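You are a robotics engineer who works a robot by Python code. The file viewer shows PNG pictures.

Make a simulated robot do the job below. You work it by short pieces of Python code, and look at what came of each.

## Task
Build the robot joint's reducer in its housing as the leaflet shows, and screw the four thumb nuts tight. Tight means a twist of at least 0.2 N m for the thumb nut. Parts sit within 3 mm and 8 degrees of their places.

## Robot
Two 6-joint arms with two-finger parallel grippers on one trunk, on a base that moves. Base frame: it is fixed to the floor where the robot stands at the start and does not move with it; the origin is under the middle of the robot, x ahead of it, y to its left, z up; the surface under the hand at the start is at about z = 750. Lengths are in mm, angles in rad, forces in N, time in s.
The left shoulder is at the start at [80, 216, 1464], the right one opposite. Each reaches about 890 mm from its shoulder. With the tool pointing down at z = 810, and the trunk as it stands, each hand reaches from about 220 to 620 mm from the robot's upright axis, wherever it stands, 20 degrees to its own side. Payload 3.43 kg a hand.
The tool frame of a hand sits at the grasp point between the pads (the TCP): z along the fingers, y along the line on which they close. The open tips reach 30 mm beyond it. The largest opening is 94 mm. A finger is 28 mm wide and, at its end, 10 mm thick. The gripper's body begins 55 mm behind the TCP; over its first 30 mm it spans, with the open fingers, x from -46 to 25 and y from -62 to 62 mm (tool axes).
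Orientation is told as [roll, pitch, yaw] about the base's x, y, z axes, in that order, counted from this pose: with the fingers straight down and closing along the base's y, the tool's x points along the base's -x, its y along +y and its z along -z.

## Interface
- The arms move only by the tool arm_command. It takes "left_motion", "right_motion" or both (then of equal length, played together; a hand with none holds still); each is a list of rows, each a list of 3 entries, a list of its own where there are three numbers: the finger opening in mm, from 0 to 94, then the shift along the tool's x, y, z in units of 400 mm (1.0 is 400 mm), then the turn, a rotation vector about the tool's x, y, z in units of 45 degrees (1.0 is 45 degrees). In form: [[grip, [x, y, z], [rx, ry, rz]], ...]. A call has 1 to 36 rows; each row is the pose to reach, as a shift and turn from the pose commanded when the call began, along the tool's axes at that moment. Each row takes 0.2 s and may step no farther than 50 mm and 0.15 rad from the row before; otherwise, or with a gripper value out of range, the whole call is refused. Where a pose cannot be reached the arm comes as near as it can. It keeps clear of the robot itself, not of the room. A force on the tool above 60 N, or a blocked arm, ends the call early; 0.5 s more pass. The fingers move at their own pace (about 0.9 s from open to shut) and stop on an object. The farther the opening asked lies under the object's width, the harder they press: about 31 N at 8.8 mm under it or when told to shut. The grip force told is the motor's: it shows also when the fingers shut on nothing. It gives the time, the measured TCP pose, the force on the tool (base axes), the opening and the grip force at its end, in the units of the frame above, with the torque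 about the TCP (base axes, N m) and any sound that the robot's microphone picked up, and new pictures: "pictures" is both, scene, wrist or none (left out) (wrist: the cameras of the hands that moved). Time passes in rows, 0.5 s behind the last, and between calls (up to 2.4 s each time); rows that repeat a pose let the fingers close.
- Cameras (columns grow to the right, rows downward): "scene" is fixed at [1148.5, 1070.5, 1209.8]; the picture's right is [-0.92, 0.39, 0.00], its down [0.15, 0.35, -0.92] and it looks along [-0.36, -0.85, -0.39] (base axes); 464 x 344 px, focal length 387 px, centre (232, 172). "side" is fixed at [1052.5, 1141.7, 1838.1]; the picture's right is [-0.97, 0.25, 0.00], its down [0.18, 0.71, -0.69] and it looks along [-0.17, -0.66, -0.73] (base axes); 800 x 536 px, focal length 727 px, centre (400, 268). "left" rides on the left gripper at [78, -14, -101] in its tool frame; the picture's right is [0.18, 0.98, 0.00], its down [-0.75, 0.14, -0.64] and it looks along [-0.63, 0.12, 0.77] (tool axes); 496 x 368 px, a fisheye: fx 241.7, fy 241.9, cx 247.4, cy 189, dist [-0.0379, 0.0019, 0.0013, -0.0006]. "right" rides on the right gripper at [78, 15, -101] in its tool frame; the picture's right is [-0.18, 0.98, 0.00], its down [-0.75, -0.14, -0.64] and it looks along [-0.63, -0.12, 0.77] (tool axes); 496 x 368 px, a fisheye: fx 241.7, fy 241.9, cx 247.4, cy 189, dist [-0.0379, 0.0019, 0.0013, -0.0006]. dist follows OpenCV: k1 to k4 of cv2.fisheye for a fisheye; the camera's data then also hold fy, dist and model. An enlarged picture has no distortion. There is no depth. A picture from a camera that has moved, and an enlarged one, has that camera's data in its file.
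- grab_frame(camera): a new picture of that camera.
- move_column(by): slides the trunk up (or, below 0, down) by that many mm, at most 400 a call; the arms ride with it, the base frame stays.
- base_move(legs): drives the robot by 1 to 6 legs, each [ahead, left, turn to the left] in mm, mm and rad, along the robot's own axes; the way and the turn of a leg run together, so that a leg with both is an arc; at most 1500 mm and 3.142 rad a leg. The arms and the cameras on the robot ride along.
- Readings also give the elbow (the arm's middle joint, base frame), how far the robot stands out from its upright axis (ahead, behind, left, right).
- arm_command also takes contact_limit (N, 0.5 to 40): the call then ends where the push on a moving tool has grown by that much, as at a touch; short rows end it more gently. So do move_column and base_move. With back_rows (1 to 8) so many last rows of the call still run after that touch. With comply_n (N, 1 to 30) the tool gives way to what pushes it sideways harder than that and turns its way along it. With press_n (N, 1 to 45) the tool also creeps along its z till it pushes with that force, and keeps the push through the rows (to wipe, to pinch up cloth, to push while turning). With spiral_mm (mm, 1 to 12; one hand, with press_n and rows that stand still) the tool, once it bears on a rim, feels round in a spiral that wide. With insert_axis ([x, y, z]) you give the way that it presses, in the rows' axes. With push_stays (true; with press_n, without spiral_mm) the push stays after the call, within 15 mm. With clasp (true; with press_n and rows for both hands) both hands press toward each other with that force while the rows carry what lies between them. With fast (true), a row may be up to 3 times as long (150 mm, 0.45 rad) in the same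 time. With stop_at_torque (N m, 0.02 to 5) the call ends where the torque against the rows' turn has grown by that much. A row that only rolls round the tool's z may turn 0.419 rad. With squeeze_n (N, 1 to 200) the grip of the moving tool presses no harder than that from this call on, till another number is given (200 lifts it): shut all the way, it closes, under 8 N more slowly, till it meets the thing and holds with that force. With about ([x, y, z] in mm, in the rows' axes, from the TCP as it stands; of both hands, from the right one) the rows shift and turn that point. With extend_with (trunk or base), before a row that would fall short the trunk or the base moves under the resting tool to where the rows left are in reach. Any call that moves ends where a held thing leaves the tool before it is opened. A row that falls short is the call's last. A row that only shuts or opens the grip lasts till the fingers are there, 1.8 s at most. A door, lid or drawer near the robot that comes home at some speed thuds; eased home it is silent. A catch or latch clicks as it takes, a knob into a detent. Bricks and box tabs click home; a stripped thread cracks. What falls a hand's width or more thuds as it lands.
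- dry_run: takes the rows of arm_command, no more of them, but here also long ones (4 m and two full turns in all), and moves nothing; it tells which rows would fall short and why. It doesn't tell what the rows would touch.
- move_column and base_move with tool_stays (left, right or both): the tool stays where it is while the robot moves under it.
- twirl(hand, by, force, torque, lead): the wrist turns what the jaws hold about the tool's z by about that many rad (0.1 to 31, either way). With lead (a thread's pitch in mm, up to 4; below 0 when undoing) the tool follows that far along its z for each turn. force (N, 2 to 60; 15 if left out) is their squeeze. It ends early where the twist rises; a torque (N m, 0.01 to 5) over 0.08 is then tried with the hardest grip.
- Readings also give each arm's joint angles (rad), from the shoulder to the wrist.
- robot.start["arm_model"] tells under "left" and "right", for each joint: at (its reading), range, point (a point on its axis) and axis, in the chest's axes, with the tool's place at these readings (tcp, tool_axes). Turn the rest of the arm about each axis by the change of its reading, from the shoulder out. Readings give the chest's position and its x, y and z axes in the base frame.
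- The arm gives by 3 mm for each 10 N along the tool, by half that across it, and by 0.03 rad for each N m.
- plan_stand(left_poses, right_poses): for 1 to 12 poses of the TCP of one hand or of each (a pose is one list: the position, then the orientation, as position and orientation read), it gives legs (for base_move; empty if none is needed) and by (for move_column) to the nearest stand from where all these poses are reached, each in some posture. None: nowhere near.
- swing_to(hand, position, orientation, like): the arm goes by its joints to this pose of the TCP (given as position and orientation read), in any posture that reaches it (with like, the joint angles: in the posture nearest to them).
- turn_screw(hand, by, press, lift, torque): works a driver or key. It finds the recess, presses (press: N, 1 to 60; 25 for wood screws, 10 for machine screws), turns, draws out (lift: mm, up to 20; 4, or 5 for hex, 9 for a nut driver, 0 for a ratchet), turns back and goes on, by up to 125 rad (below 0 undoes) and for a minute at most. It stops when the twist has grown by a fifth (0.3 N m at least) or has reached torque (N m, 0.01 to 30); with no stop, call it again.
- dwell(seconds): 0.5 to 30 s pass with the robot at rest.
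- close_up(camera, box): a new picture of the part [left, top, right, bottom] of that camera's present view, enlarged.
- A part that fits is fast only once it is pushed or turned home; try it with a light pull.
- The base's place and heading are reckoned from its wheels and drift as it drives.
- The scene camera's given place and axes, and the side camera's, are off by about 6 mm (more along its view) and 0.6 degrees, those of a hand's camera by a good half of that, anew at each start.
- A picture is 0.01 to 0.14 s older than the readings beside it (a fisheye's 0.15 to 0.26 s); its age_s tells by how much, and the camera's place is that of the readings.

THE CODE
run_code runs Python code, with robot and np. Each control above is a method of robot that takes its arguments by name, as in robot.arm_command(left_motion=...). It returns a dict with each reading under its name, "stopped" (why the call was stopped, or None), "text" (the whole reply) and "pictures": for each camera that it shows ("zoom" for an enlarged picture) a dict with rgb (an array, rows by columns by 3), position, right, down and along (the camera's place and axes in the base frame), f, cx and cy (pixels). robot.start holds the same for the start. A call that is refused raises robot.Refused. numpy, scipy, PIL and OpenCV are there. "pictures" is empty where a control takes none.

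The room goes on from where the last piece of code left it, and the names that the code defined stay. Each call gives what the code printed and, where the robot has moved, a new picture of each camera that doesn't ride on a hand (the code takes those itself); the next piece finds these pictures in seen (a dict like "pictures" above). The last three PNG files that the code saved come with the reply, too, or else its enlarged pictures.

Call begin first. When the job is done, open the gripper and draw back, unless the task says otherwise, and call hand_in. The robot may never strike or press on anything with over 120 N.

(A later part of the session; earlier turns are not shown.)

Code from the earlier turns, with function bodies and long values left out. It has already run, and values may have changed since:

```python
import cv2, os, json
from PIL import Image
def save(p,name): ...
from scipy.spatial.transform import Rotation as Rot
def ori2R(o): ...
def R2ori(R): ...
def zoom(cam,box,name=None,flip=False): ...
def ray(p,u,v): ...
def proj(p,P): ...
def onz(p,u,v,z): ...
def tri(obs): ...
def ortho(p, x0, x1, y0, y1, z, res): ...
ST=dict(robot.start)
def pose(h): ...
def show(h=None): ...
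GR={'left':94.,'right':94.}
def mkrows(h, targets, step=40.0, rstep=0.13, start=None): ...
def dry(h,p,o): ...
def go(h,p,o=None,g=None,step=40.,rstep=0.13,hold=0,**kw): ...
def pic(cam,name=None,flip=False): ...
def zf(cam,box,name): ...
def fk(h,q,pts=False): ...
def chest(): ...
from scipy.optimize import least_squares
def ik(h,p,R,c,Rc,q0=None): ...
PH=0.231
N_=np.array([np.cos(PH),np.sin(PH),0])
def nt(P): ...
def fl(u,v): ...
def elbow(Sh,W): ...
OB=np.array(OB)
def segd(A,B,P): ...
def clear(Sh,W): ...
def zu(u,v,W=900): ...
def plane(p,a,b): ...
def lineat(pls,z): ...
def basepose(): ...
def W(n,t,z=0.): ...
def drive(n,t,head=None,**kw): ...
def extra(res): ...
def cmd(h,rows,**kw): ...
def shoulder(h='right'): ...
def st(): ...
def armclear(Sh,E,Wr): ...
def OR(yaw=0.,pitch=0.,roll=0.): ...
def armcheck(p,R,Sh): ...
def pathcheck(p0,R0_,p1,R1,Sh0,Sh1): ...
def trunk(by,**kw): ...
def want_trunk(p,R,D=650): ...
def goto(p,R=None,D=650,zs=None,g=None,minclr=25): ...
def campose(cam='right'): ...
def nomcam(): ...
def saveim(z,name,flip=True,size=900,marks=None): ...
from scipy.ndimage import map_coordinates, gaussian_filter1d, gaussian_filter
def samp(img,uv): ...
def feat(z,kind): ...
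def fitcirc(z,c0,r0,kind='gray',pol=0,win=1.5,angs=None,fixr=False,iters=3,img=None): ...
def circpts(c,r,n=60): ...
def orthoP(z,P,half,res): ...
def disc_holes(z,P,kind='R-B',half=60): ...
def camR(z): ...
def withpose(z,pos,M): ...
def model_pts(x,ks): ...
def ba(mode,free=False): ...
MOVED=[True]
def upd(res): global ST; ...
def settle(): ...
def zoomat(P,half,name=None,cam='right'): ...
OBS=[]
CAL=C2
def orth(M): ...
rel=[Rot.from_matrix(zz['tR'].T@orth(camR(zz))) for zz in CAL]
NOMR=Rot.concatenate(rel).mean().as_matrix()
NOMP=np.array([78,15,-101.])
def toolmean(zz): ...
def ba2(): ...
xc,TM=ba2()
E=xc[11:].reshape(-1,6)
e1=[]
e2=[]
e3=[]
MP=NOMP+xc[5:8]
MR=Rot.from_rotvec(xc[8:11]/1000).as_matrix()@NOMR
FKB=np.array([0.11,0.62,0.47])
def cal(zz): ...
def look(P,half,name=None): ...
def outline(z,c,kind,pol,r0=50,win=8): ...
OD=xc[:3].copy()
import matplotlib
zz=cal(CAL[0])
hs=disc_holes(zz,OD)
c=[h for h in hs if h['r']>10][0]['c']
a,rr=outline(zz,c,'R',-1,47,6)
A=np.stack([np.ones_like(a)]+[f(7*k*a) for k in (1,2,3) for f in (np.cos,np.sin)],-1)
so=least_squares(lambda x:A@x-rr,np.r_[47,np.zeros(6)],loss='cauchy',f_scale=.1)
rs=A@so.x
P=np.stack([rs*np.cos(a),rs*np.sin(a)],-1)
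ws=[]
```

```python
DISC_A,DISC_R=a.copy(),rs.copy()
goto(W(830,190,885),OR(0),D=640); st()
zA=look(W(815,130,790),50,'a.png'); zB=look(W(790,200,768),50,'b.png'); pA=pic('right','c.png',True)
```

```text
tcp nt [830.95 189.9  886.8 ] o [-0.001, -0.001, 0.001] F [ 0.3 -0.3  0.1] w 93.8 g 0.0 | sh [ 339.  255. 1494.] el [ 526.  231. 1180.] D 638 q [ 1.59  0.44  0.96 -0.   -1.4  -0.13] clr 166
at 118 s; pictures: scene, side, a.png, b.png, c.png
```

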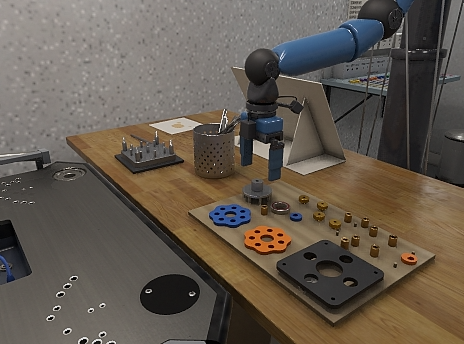

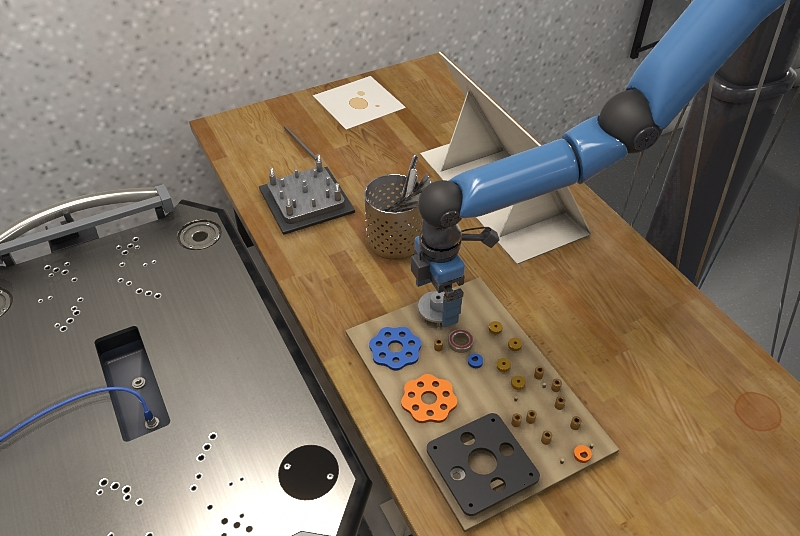

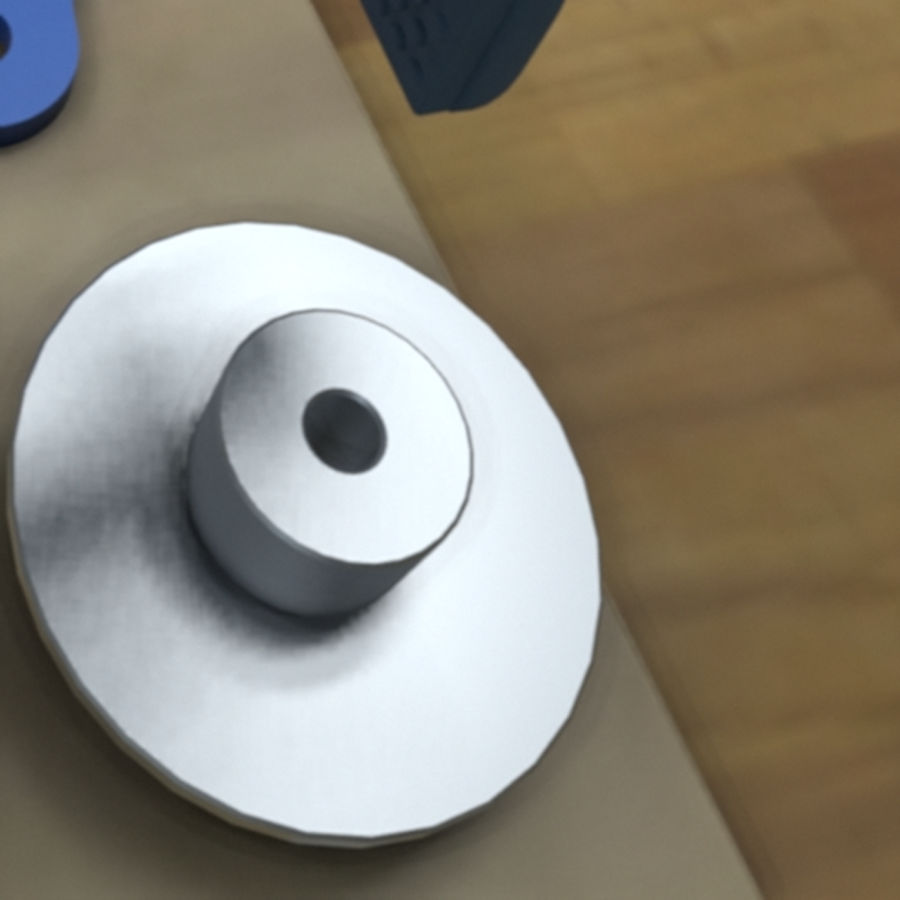

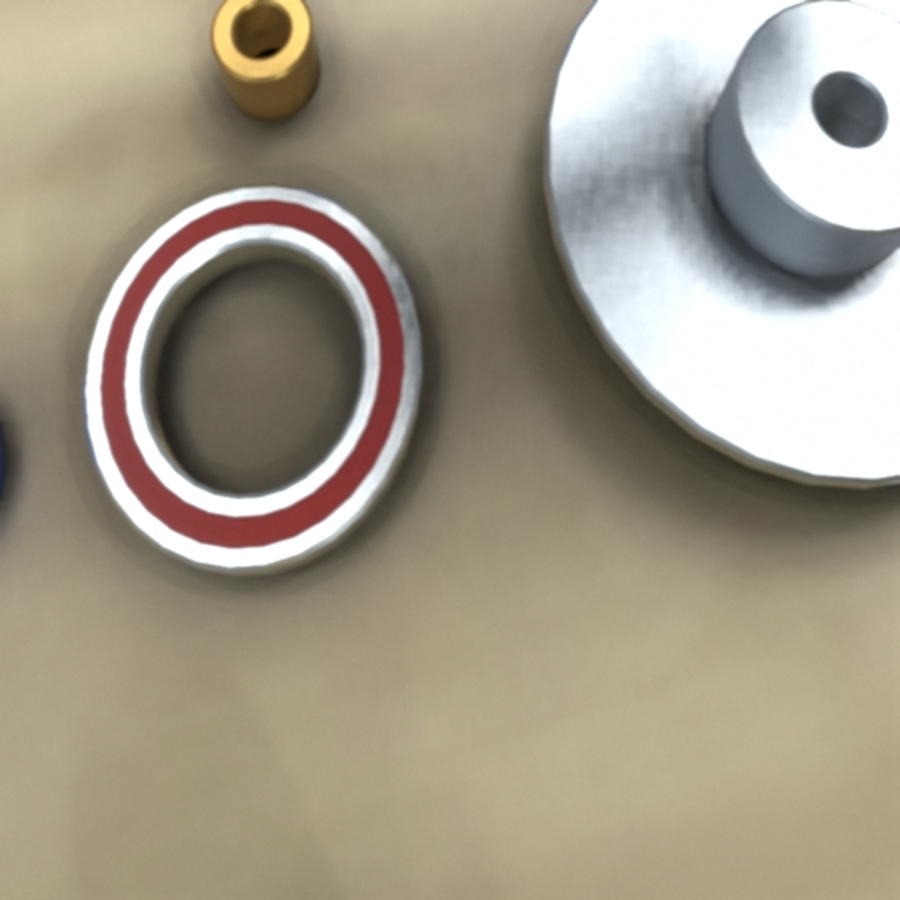

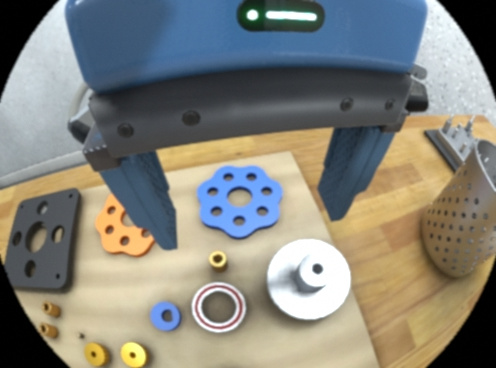

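```python
def transit(yaw=None):
    Sh=nt(shoulder()); R=pose('right')[1] if yaw is None else OR(yaw)
    goto(W(Sh[0]+530,Sh[1]-10,1015),R,zs=1500)
def safe_drive(n,t,head=1.69):
    b=nt(basepose()[0]); d=W(n-b[0],t-b[1]); p,R=pose('right'); Sh=shoulder()
    Dm,cl,el=pathcheck(p,R,p+d,R,Sh,Sh+d); assert cl>40 and p[2]>1000,(cl,p)
    return drive(n,t,head)
transit(0); st()
safe_drive(122,-320); st()
p=pic('right','a.png',True)
```

```text
tcp nt [ 867.88  244.29 1013.8 ] o [-0.003, -0.001, 0.001] F [ 0.   0.3 -0.3] w 93.8 g 0.1 | sh [ 342.  254. 1494.] el [ 552.  253. 1199.] D 594 q [ 1.48  0.51  1.25 -0.   -1.76 -0.02] clr 210
base [ 121.59 -332.57] 1.693
tcp nt [ 872.7  -287.75 1013.1 ] o [0.004, -0.002, -0.005] F [-0.6  0.5 -0.3] w 93.8 g 0.1 | sh [ 345. -279. 1494.] el [ 553. -279. 1198.] D 595 q [ 1.48  0.51  1.25  0.   -1.75 -0.01] clr 122
at 123 s; pictures: scene, side, a.png
```

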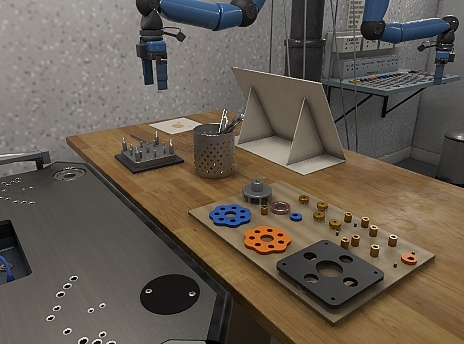

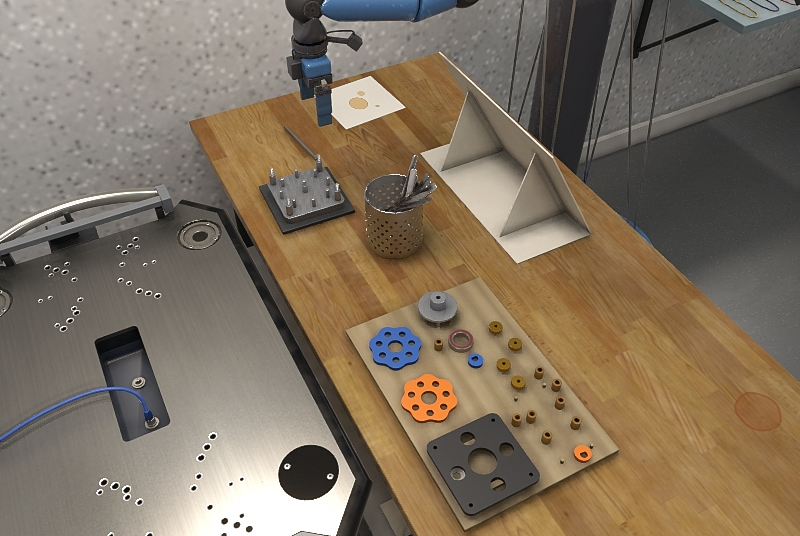

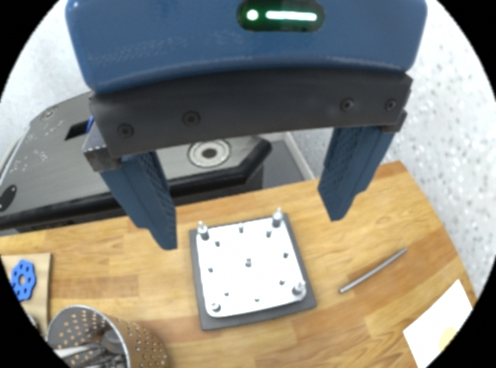

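```python
H0=onz(p,*fl(248,263),790); print(nt(H0))
goto(H0+[0,0,130],OR(0),D=655); st()
zh=look(H0,85,'a.png')
zh2=look(H0,22,'b.png')
```

```text
[ 909.2  -295.35  790.  ]
tcp nt [ 910.63 -292.46  919.4 ] o [-0.001, -0.001, 0.004] F [-0.3  0.4  0.5] w 93.8 g 0.0 | sh [ 346. -277. 1461.] el [ 598. -286. 1202.] D 657 q [ 1.49  0.67  0.78 -0.   -1.45 -0.03] clr 133
at 125 s; pictures: scene, side, a.png, b.png
```

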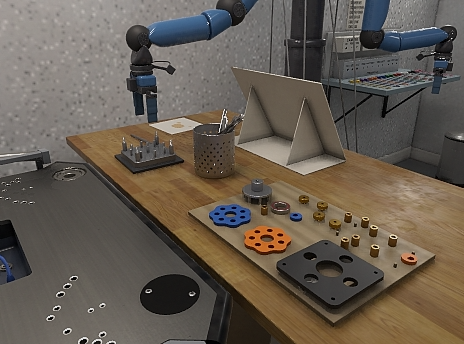

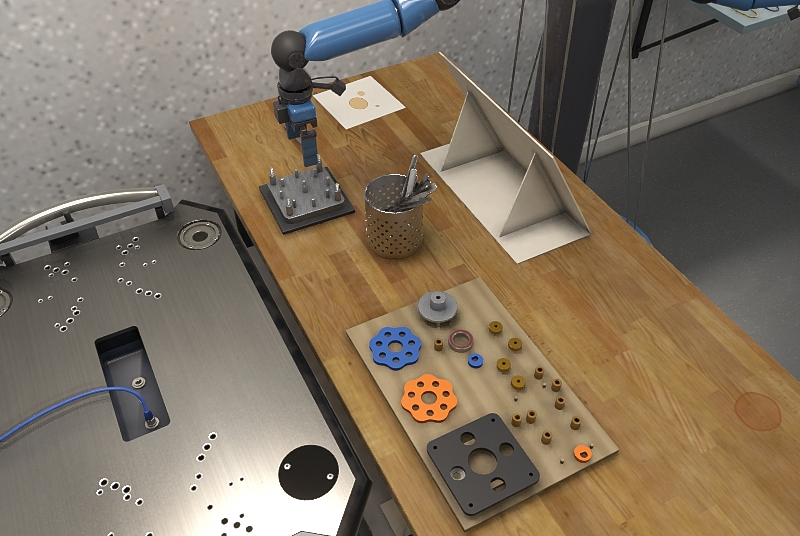

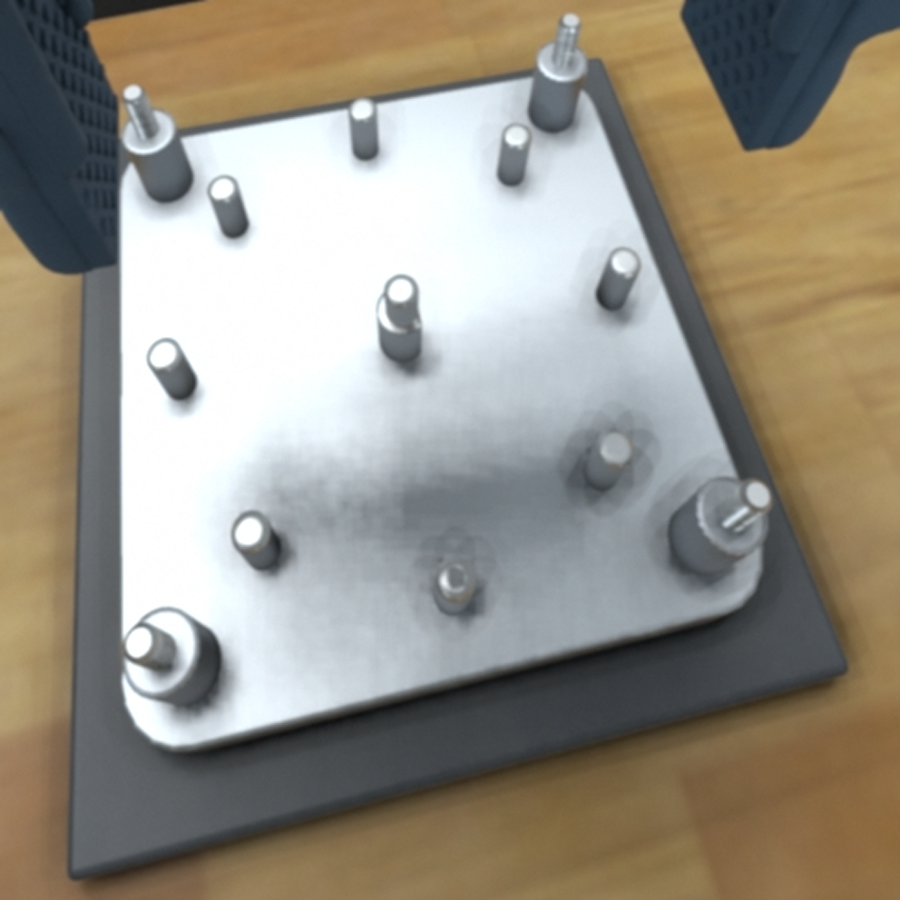

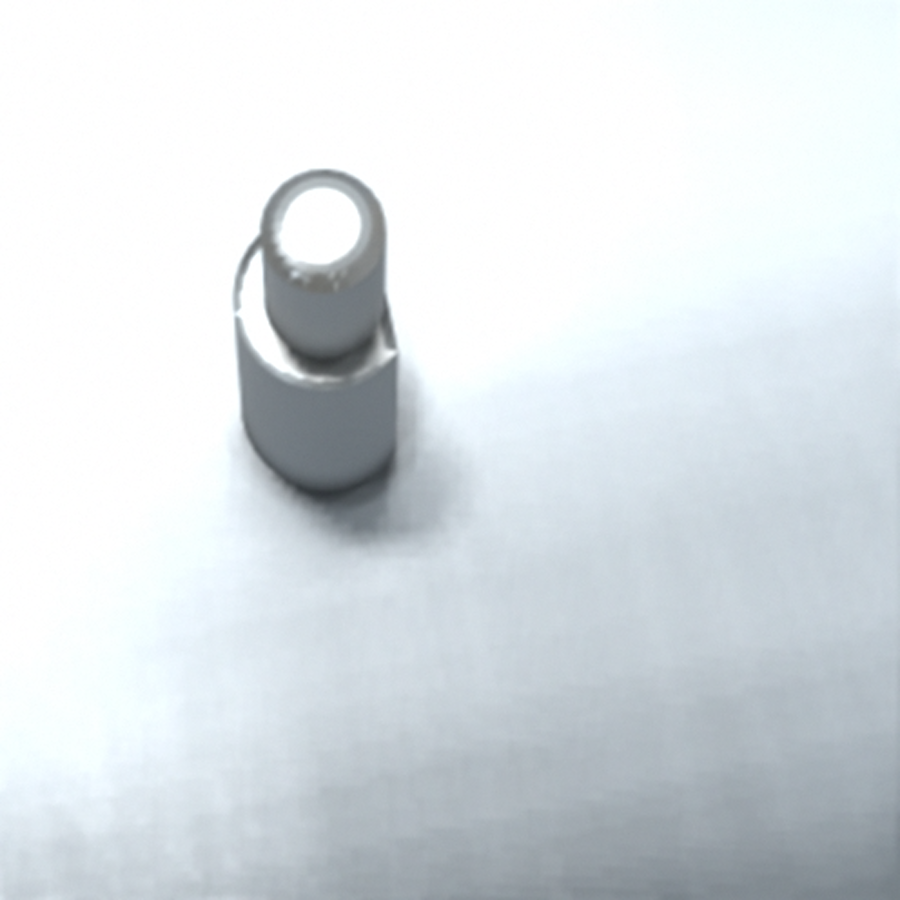

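```python
OB0=OB.copy()
def setOB(dn,dt,rot):
    global OB
    c,s=np.cos(rot),np.sin(rot); OB=OB0.copy(); OB[:,0]=c*OB0[:,0]-s*OB0[:,1]+dn; OB[:,1]=s*OB0[:,0]+c*OB0[:,1]+dt
setOB(0,0,0.033)
HV=[zh]; SV=[zh2]
for yw,dz,pi in [(1.5,105,0),(2.8,105,0),(0.7,110,0),(-1.4,105,0),(-2.6,105,0),(-0.7,100,0),(0,90,0)]:
    goto(H0+[0,0,dz],OR(yw,pi),D=660)
    HV.append(look(H0,85)); SV.append(look(H0+[0,0,8],16))
st()
def sheet(zs_,name,cols=3,size=450,flip=True,marks=None):
    ims=[]
    for i,z in enumerate(zs_):
        saveim(z,'tmp.jpg',flip,size,None if marks is None else marks[i]); ims.append(np.array(Image.open('tmp.jpg').resize((size,size))))
    while len(ims)%cols: ims.append(ims[0]*0)
    Image.fromarray(np.vstack([np.hstack(ims[i:i+cols]) for i in range(0,len(ims),cols)])).save(name)
sheet(HV,'a.png',4,400); sheet(SV,'b.png',4,400)
```

```text
tcp nt [ 908.65 -294.77  881.1 ] o [-0.002, -0.001, -0.005] F [0.1 0.5 0.1] w 93.8 g 0.2 | sh [ 345. -279. 1425.] el [ 597. -285. 1167.] D 658 q [ 1.49  0.67  0.78  0.   -1.44 -0.03] clr 97
at 151 s; pictures: scene, side, a.png, b.png
```

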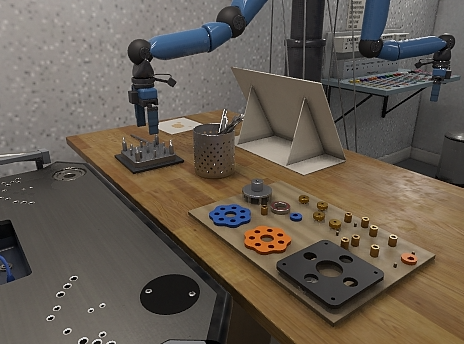

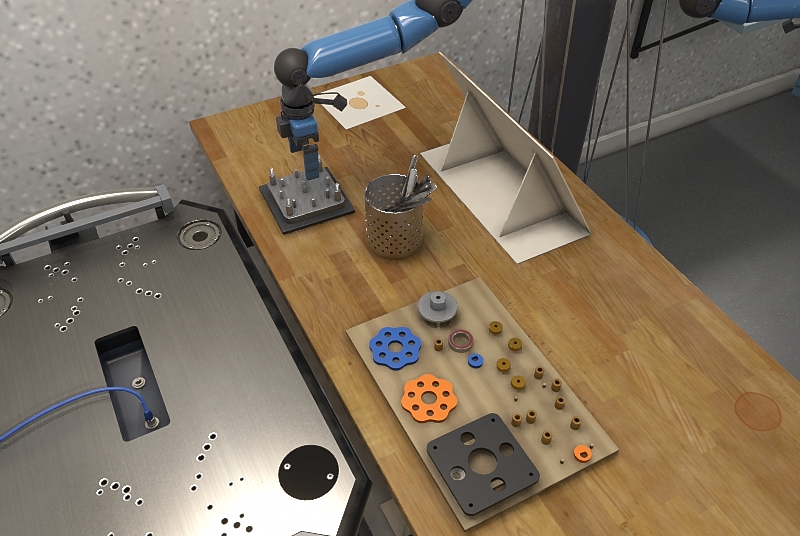

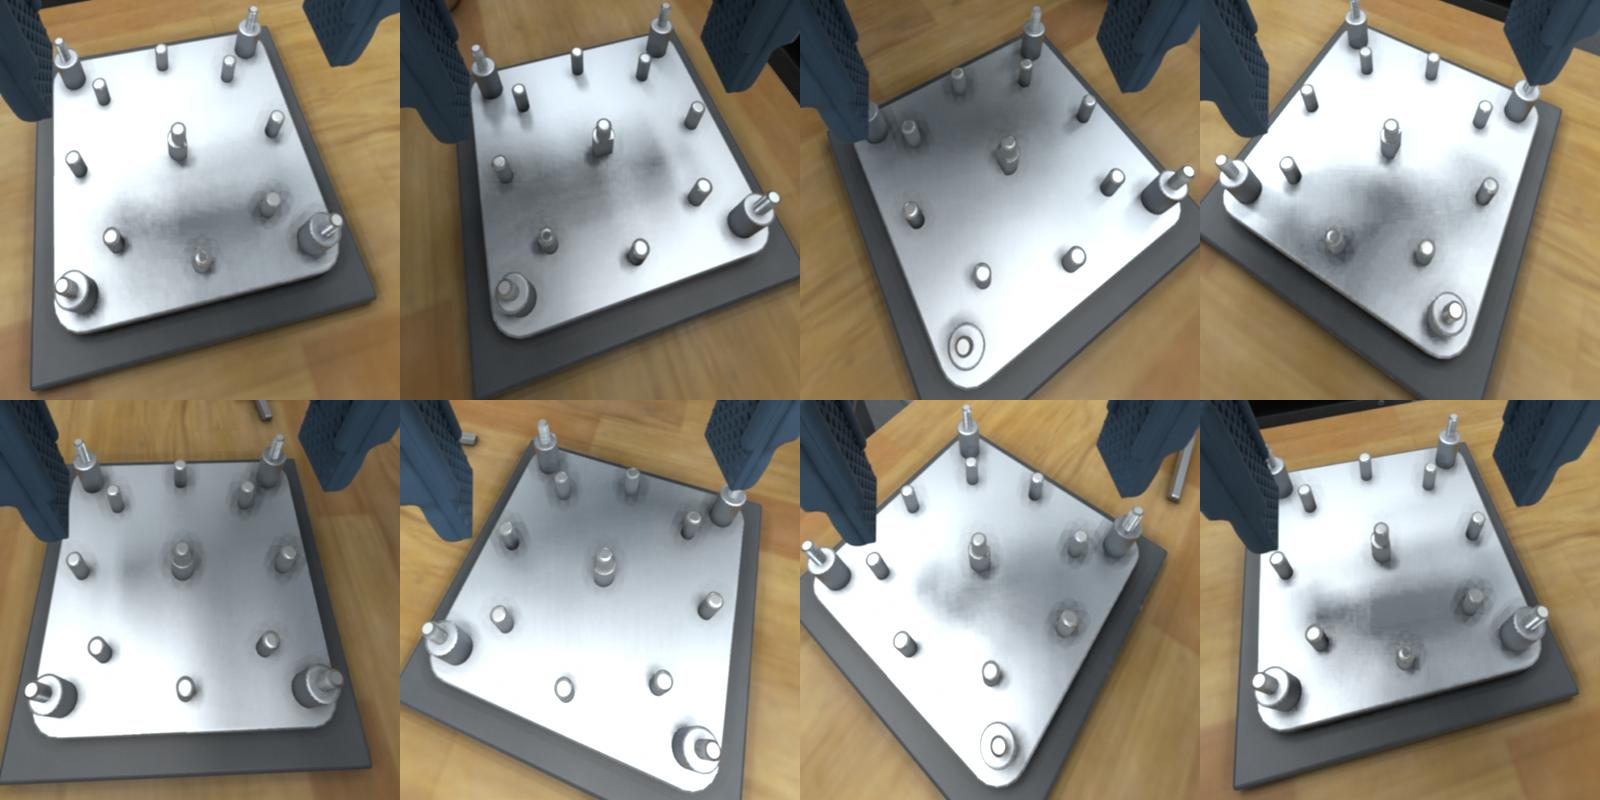

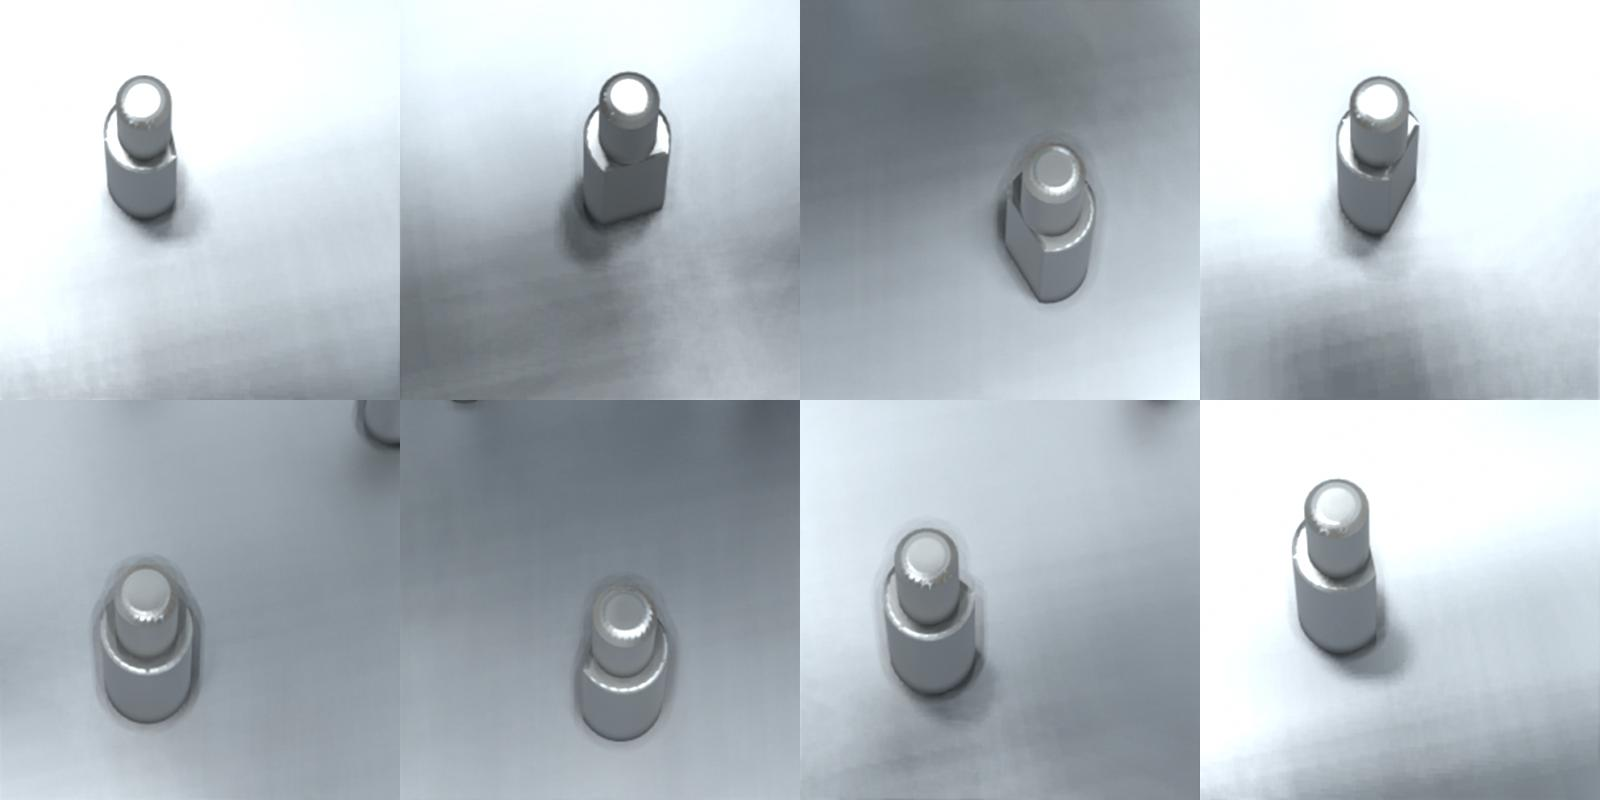

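```python
def pz(u,v,Wd=900): return (495.5-(u+.5)*496/Wd,495.5-(v+.5)*496/Wd)
tops=[(142,99),(229,96),(253,170),(178,101),(147,193),(222,212),(125,153),(136,103)]
Pt,e=tri([(z,*pz(*t,400)) for z,t in zip(SV,tops)]); print('pilot top',nt(Pt),np.array(e))
for zz_ in (790,795,800):
    Q=np.array([nt(onz(zh,*pz(*a),zz_)) for a in [(362,108),(516,136),(624,263),(615,447),(455,577),(249,532),(164,353),(223,188)]])
    c=Q.mean(0); print(zz_,c,np.linalg.norm(Q-c,axis=1),np.degrees(np.arctan2(*(Q-c)[:,1::-1].T)))
for zz_ in (815,820,825):
    Q=np.array([nt(onz(zh,*pz(*a),zz_)) for a in [(570,20),(756,493),(141,640),(133,95)]])
    c=Q.mean(0); print(zz_,c,np.linalg.norm(Q-c,axis=1),np.degrees(np.arctan2(*(Q-c)[:,1::-1].T)))
for zz_ in (770,775,780):
    Q=np.array([nt(onz(zh,*pz(*a),zz_)) for a in [(365,146),(511,170),(613,292),(604,470),(453,595),(262,551),(180,383),(234,221)]])
    c=Q.mean(0); print(zz_,c,np.linalg.norm(Q-c,axis=1))
```

```text
pilot top [ 915.23 -289.93  812.81] [0.57 0.25 0.87 0.47 0.45 0.89 0.86 0.54]
790 [ 919.76 -290.29  790.  ] [58.71 58.04 58.18 58.27 58.18 58.62 58.19 58.22] [   0.67  -44.38  -89.68 -134.12 -179.2   135.71   90.52   45.64]
795 [ 917.91 -289.99  795.  ] [57.43 56.78 56.92 57.   56.92 57.35 56.93 56.95] [   0.67  -44.38  -89.68 -134.12 -179.2   135.71   90.52   45.64]
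800 [ 916.07 -289.69  800.  ] [56.16 55.52 55.65 55.73 55.65 56.07 55.66 55.69] [   0.67  -44.38  -89.68 -134.12 -179.2   135.71   90.52   45.64]
815 [ 919.81 -290.46  815.  ] [84.21 83.83 83.85 83.64] [ -44.16 -134.21  135.7    46.03]
820 [ 917.74 -290.12  820.  ] [82.15 81.78 81.8  81.6 ] [ -44.16 -134.21  135.7    46.03]
825 [ 915.67 -289.78  825.  ] [80.1  79.74 79.76 79.56] [ -44.16 -134.21  135.7    46.03]
770 [ 919.23 -290.51  770.  ] [58.21 58.47 58.55 58.51 58.61 58.67 58.4  58.6 ]
775 [ 917.54 -290.23  775.  ] [57.04 57.3  57.37 57.34 57.43 57.5  57.23 57.43]
780 [ 915.86 -289.95  780.  ] [55.88 56.13 56.2  56.17 56.26 56.32 56.06 56.26]
at 151 s; pictures: none, as the robot has not moved
```

```python
def cyl_edges(o,c,r,z0,z1,nside=6,narc=7,bottom=True,top=True,side=True,amax=1.25):
    """silhouette samples of an upright cylinder seen from o: points and outward helper points"""
    d=o[:2]-c[:2]; Dd=np.hypot(*d); a0=np.arctan2(d[1],d[0]); P=[];Q=[]
    def add(a,z,t):
        u=np.array([np.cos(a),np.sin(a),0]); p=np.array([c[0],c[1],z])+r*u; P.append(p)
        Q.append(np.r_[np.array([0,0,1.]) if t=='v' else np.array([-u[1],u[0],0]),u])
    if side:
        b=np.arccos(np.clip(r/max(Dd,r+1e-3),-1,1))
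        for s in(-1,1):
            for z in np.linspace(z0+0.12*(z1-z0),z1-0.12*(z1-z0),nside): add(a0+s*b,z,'v')
    if bottom:
        for a in np.linspace(-amax,amax,narc): add(a0+a,z0,'c')
    if top:
        for a in np.linspace(-amax,amax,narc): add(a0+np.pi+a,z1,'c')
    return np.array(P),np.array(Q)
def circ_edges(c,r,angs):
    u=np.stack([np.cos(angs),np.sin(angs),0*angs],-1); return np.array(c)+r*u,np.c_[-u[:,1],u[:,0],0*angs,u]
def line_edges(A,B,n,out):
    A=np.array(A,float);B=np.array(B,float); t=(B-A)/np.linalg.norm(B-A)
    return A+np.linspace(0,1,n)[:,None]*(B-A),np.tile(np.r_[t,out],(n,1))
def cat(l): return np.vstack([x[0] for x in l]),np.vstack([x[1] for x in l])
def findedges(z,P,Q,win,img=None,pol=None,mask=None,minst=3.):
    """search across each model edge; win in mm. gives pixel, normal, ok, mm per pixel"""
    uv=proj(z,P); t=proj(z,P+0.2*Q[:,:3])-uv; t/=np.linalg.norm(t,axis=1)[:,None]+1e-12
    nn=np.c_[t[:,1],-t[:,0]]; sg=np.sign(((proj(z,P+0.2*Q[:,3:])-uv)*nn).sum(1)); nn*=np.where(sg==0,1,sg)[:,None]
    mpp=((P-z['position'])@z['along'])/z['f']; wp=max(win/np.median(mpp),2.0); s=np.arange(-wp-2,wp+2.01,0.25)
    G=uv[:,None]+nn[:,None]*s[None,:,None]
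    a=np.asarray(z['rgb']).astype(float) if img is None else img
    if a.ndim==2: a=a[...,None]
    pr=np.stack([np.mean([samp(a[...,k],G+t[:,None]*o) for o in(-1,0,1)],0) for k in range(a.shape[2])],-1)
    g=gaussian_filter1d(pr,2.5,axis=1,order=1)*4
    if pol is None: g=np.sqrt((g**2).mean(-1))
    else:
        pol=np.broadcast_to(pol,len(P))[:,None]; g=np.where(pol==0,np.sqrt((g**2).mean(-1)),g.mean(-1)*pol)
    sc=g*np.exp(-0.5*(s/(wp*1.2))**2); sc[:,:8]=-1e9; sc[:,-8:]=-1e9
    k=sc.argmax(1); i=np.arange(len(P))
    for _ in range(3):
        k=np.clip(k+(g[i,k+1]>g[i,k])*1-(g[i,k-1]>g[i,k])*1,2,len(s)-3)
    den=g[i,k-1]-2*g[i,k]+g[i,k+1]; dk=np.clip(0.5*(g[i,k-1]-g[i,k+1])/np.where(den<0,den,-1e9),-1,1)
    off=s[k]+dk*0.25; Hh,Ww=a.shape[:2]
    ok=(k>7)&(k<len(s)-8)&(g[i,k]>minst)&(G.min((1,2))>1)&(G[...,0].max(1)<Ww-2)&(G[...,1].max(1)<Hh-2)
    if mask is not None: ok&=samp(mask.astype(float),G).max(1)<0.5
    return uv+nn*off[:,None],nn,ok,mpp
def fingermask(z):
    a=gaussian_filter(np.asarray(z['rgb']).astype(float),(1,1,0))
    m=((a[...,2]>1.35*a[...,0]+3)&(a[...,1]>1.2*a[...,0])).astype('uint8')
    return cv2.dilate(cv2.morphologyEx(m,cv2.MORPH_OPEN,np.ones((5,5))),np.ones((5,5)))>0
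HM=dict(Rr=55.2,rp=3.7,hp=19.5,s=56.1,rpost=7.,hpost=29.,rstud=2.9,hstud=44.,a=67.,rsh=5.5,hsh=19.,rpi=3.9,hpi=30.)
def hxy(c,th,x,y): return np.array([c[0]+x*np.cos(th)-y*np.sin(th),c[1]+x*np.sin(th)+y*np.cos(th),c[2]])
def pinpos(c,th,k,M=None): M=M or HM; return hxy(c,th,M['Rr']*np.cos(k*np.pi/4),M['Rr']*np.sin(k*np.pi/4))
def studpos(c,th,k,M=None): M=M or HM; return hxy(c,th,M['s']*np.sqrt(2)*np.cos((2*k+1)*np.pi/4),M['s']*np.sqrt(2)*np.sin((2*k+1)*np.pi/4))
def housing_edges(o,c,th,M,pins=range(8),shaft=True,plate=True,posts=True):
    l=[]; z=c[2]
    for k in pins: l.append(cyl_edges(o,pinpos(c,th,k,M),M['rp'],z,z+M['hp'],5,5))
    for k in range(4):
        if posts: l.append(cyl_edges(o,studpos(c,th,k,M),M['rpost'],z,z+M['hpost'],8,7))
        l.append(cyl_edges(o,studpos(c,th,k,M),M['rstud'],z+M['hpost']+4,z+M['hstud'],3,5,bottom=False))
        if plate:
            t=th+k*np.pi/2; l.append(line_edges(hxy(c,t,M['a'],-45),hxy(c,t,M['a'],45),14,[np.cos(t),np.sin(t),0]))
    if shaft: l.append(cyl_edges(o,c,M['rpi'],z+M['hsh']+5,z+M['hpi'],3,7,bottom=False))
    return cat(l)
Hc=np.array([Pt[0],Pt[1],781.5]); Hth=PH+np.radians(0.75)
keys=['Rr','rp','hp','s','rpost','hpost','rstud','hstud','a','rpi','hpi']
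x=np.r_[Hc,Hth,[HM[k] for k in keys],np.zeros(6*len(HV))]
def perturb(z,e):
    Rm=Rot.from_rotvec(e[3:]/1000).as_matrix(); return withpose(z,z['tp']+e[:3]+Rm@(z['position']-z['tp']),Rm@camR(z))
MS=[fingermask(z) for z in HV]
for win in (2.0,1.2,0.8,0.6):
    Mx=dict(HM,**dict(zip(keys,x[4:15]))); D_=[]
    for i,z in enumerate(HV):
        zp=perturb(z,x[15+6*i:21+6*i]); D_.append(findedges(zp,*housing_edges(zp['position'],x[:3],x[3],Mx),win,mask=MS[i]))
    def f(x):
        Mx=dict(HM,**dict(zip(keys,x[4:15]))); out=[]
        for i,z in enumerate(HV):
            zp=perturb(z,x[15+6*i:21+6*i]); P,_=housing_edges(zp['position'],x[:3],x[3],Mx); uv,nn,ok,mpp=D_[i]
            e=(((proj(zp,P)-uv)*nn).sum(1)*mpp)[ok]/0.25; out.append(np.sign(e)*np.sqrt(np.log1p(e**2))*1.2)
        E=x[15:].reshape(-1,6); return np.concatenate(out+[(E[:,:3]/0.45).ravel(),(E[:,3:]/1.0).ravel()])
    so=least_squares(f,x,max_nfev=6); x=so.x; print(win,np.median(np.abs(so.fun))*.25/1.2,len(so.fun))
HM.update(dict(zip(keys,x[4:15]))); Hc=x[:3].copy(); Hth=x[3]
print(nt(Hc),np.degrees(Hth-PH),{k:round(float(v),2) for k,v in HM.items()}); print(x[15:].reshape(-1,6))
HVp=[perturb(z,x[15+6*i:21+6*i]) for i,z in enumerate(HV)]
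for i,nm in ((0,'a.png'),(2,'b.png')): saveim(HVp[i],nm,marks=[(proj(HVp[i],housing_edges(HVp[i]['position'],Hc,Hth,HM)[0]),(255,0,0))],size=1200)
```

```text
2.0 0.1207464060245448 2681
1.2 0.09941263348315378 2899
0.8 0.09387129172763863 2852
0.6 0.09317011004317778 2848
[ 915.26 -289.96  780.75] 0.7101528508918031 {'Rr': 55.34, 'rp': 3.93, 'hp': 20.31, 's': 56.35, 'rpost': 6.94, 'hpost': 26.51, 'rstud': 2.89, 'hstud': 43.97, 'a': 69.88, 'rsh': 5.5, 'hsh': 19.0, 'rpi': 3.89, 'hpi': 31.08}
[[ 0.03 -0.37 -0.    0.05 -0.7   0.6 ]
 [ 0.02 -0.08 -0.14  0.71 -0.93 -0.23]
 [ 0.18  0.47 -0.02  1.21 -1.06  0.54]
 [ 0.17 -0.16  0.44 -0.77  0.44 -0.35]
 [-0.14  0.5   0.02  0.9  -0.82 -0.81]
 [-0.36  0.2  -0.41  1.13 -0.42  0.43]
 [-0.41 -0.19 -0.11 -3.91 -1.25 -0.74]
 [ 0.53 -0.38  0.22  1.08 -0.58  0.55]]
at 151 s; pictures: a.png, b.png
```

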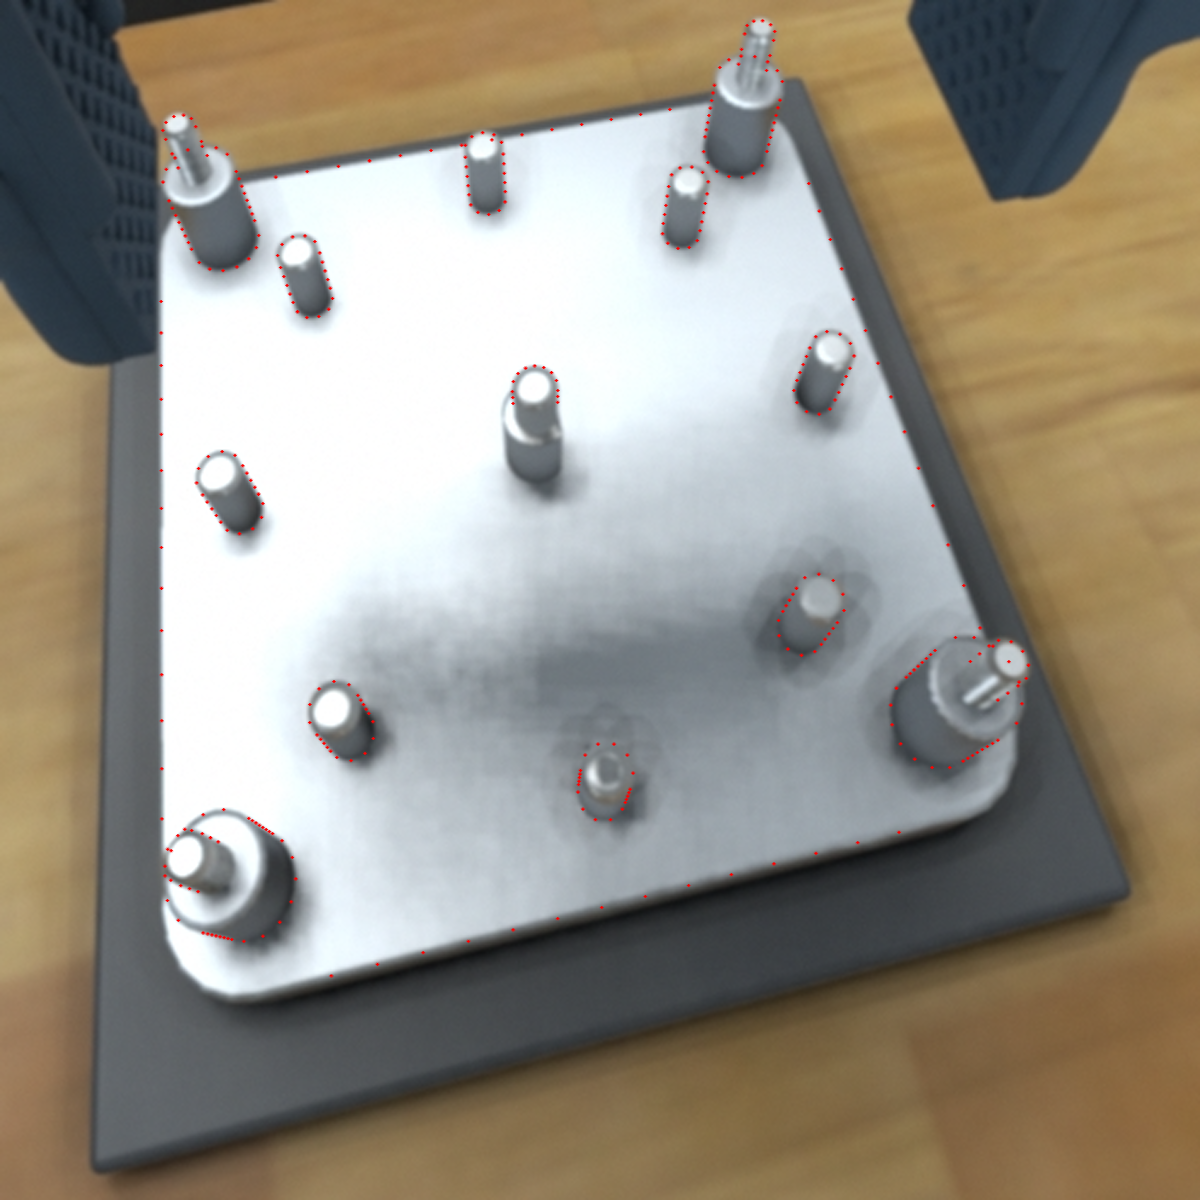

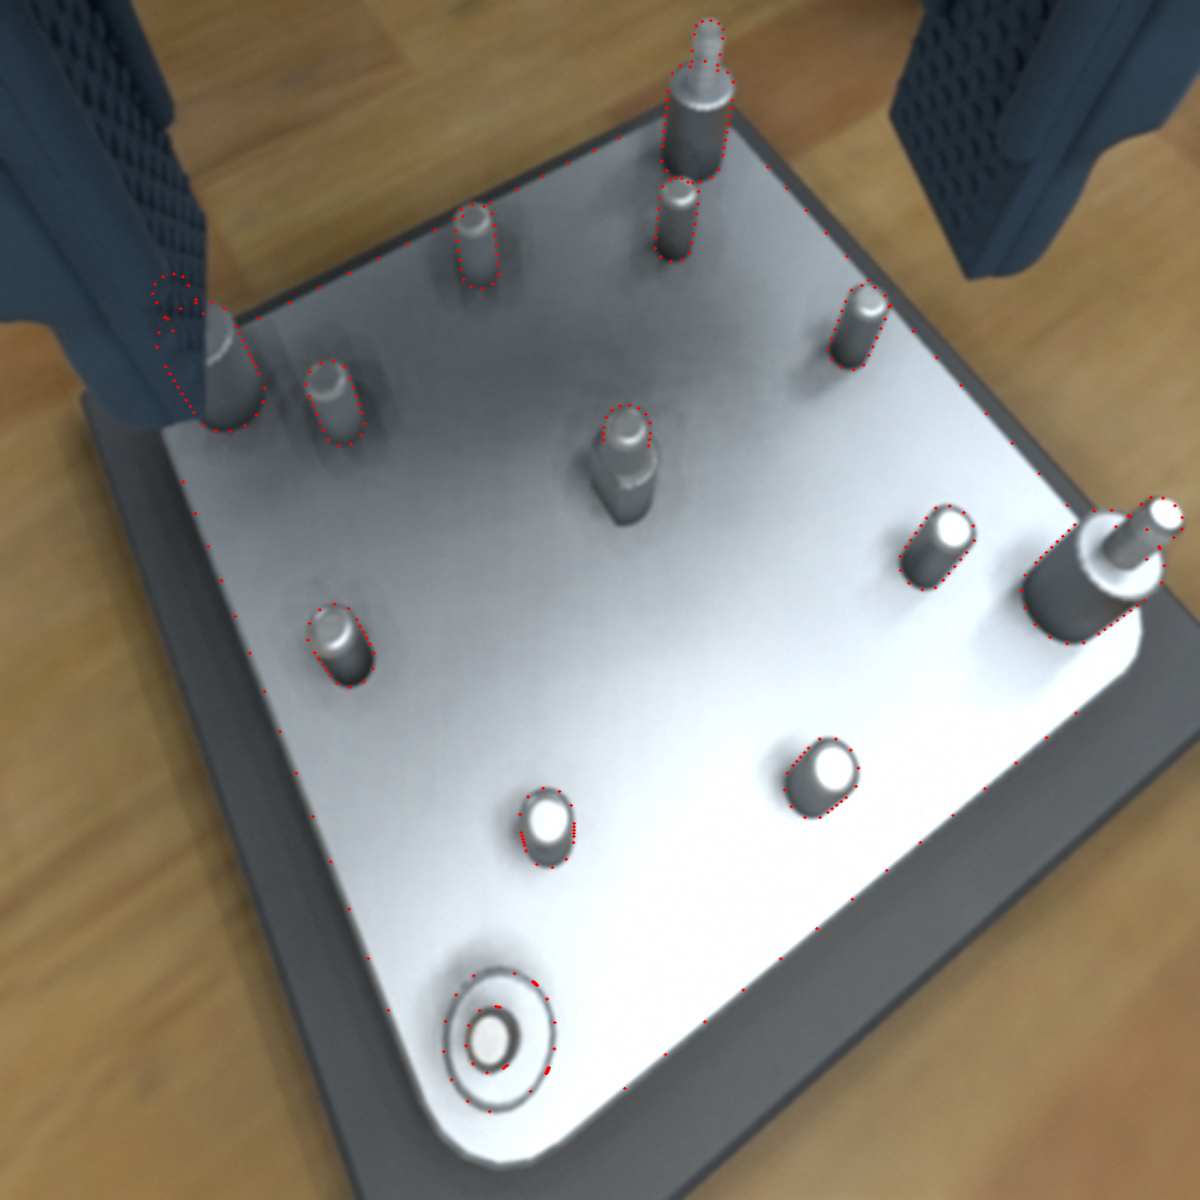

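```python
ks=55/HM['Rr']
for k in keys: HM[k]=float(HM[k]*ks)
MP=MP.copy(); MP[0]*=ks; CAMP=MP
print(HM,MP)
def robust(e): return np.sign(e)*np.sqrt(np.log1p(e**2))*1.2
def fitmodel(zs_,edgefn,x0,prior_sd,wins=(1.5,0.9,0.6),masks=None,imgs=None,pol=None,sig=0.2,minst=3.):
    """edgefn(o,x)->P,Q[,pol] ; fits x to the edges in the pictures zs_"""
    if isinstance(zs_,dict): zs_=[zs_]
    x=np.array(x0,float); x0=x.copy(); sd=np.array(prior_sd,float); free=sd>0
    for win in wins:
        D_=[]
        for i,z in enumerate(zs_):
            e=edgefn(z['position'],x)
            D_.append(findedges(z,e[0],e[1],win,img=None if imgs is None else imgs[i],mask=None if masks is None else masks[i],pol=e[2] if len(e)>2 else pol,minst=minst))
        def res(y):
            xx=x.copy(); xx[free]=y; out=[]
            for z,(uv,nn,ok,mpp) in zip(zs_,D_):
                out.append((((proj(z,edgefn(z['position'],xx)[0])-uv)*nn).sum(1)*mpp)[ok])
            return np.concatenate(out)
        so=least_squares(lambda y:np.r_[robust(res(y)/sig),(y-x0[free])/sd[free]],x[free],x_scale=np.minimum(sd[free],1.),max_nfev=15)
        x[free]=so.x; e=res(so.x)
    cov=np.linalg.inv(so.jac.T@so.jac); s_=np.zeros(len(x)); s_[free]=np.sqrt(np.diag(cov))
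    return x,dict(n=len(e),med=round(float(np.median(np.abs(e))),3) if len(e) else None,inl=int((np.abs(e)<0.25).sum()),sd=s_)
def coarse(z,P,Q,rng=12,step=1.0,mask=None,img=None):
    a=gaussian_filter(np.asarray(z['rgb']).astype(float).mean(-1) if img is None else img,1.5); gy,gx=np.gradient(a)
    if mask is not None: gx=gx*~mask; gy=gy*~mask
    uv=proj(z,P); t=proj(z,P+0.2*Q[:,:3])-uv; t/=np.linalg.norm(t,axis=1)[:,None]; nn=np.c_[t[:,1],-t[:,0]]
    g=np.arange(-rng,rng+.01,step); Dxy=np.stack(np.meshgrid(g,g,[0.],indexing='ij'),-1).reshape(-1,3)
    U=proj(z,P[None]+Dxy[:,None]); ins=(U.min(-1)>1)&(U[...,0]<a.shape[1]-2)&(U[...,1]<a.shape[0]-2)
    sc=(np.minimum(np.abs(samp(gx,U)*nn[:,0]+samp(gy,U)*nn[:,1]),12)*ins).sum(1)
    return Dxy[sc.argmax()]
HOPT=dict(pins=range(8),shaft=True)
def hedges(o,x): return housing_edges(o,x[:3],x[3],HM,**HOPT)
def track(z,rng=4,name=None,quiet=False):
    global Hc,Hth
    m=fingermask(z); x=np.r_[Hc,Hth]
    if rng: x[:3]+=coarse(z,*hedges(z['position'],x),rng=rng,step=0.8,mask=m)
    x,info=fitmodel(z,hedges,x,[3,3,2,0.03],masks=[m],wins=(2.0,1.2,0.8,0.6))
    if not quiet: print('housing',nt(x[:3]),round(np.degrees(x[3]-PH),2),info)
    if name: saveim(z,name,marks=[(proj(z,hedges(z['position'],x)[0]),(255,0,0))])
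    return x[:3],x[3]
def rel(d,dyaw=0.,g=None,step=8.,hold=0,**kw):
    R=pose('right')[1]; g=GR['right'] if g is None else g
    rows=mkrows('right',[(np.array(d,float),Rot.from_rotvec([0,0,dyaw]).as_matrix()@R,g)],step,0.1,start=(np.zeros(3),R))
    return cmd('right',rows+[rows[-1]]*hold,**kw)
def grip(g,hold=0,**kw): return cmd('right',[[float(g),[0,0,0],[0,0,0]]]*(1+hold),**kw)
def force():
    upd(robot.dwell(seconds=0.8)); MOVED[0]=False; return np.array(ST['right_contact_force'])
grip(2)
goto(Hc-N_*28+[0,0,45],OR(0),D=655); st()
z=look(Hc,85); c,th=track(z,name='a.png'); print('tip above floor',z['tp'][2]-30-c[2], force())
```

```text
{'Rr': 55.0, 'rp': 3.903862248896645, 'hp': 20.180676287713457, 's': 56.002778270724555, 'rpost': 6.901036909934976, 'hpost': 26.342835074534506, 'rstud': 2.868577707905065, 'hstud': 43.69918988837243, 'a': 69.45215992347397, 'rsh': 5.5, 'hsh': 19.0, 'rpi': 3.8630379233715373, 'hpi': 30.889503938273343} [  74.68   17.18 -100.97]
tcp nt [ 887.2 -289.   826.4] o [0.001, -0.001, 0.003] F [-0.3  0.4  0.2] w 2.0 g 0.0 | sh [ 346. -277. 1398.] el [ 580. -282. 1124.] D 654 q [ 1.49  0.6   0.8   0.   -1.4  -0.03] clr 51
housing [ 915.43 -288.9   782.04] 0.69 {'n': 242, 'med': 0.073, 'inl': 196, 'sd': array([0.02, 0.02, 0.05, 0.  ])}
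tip above floor 13.636468424963482 [0.2 0.3 0.5]
at 156 s; pictures: scene, side, a.png
```

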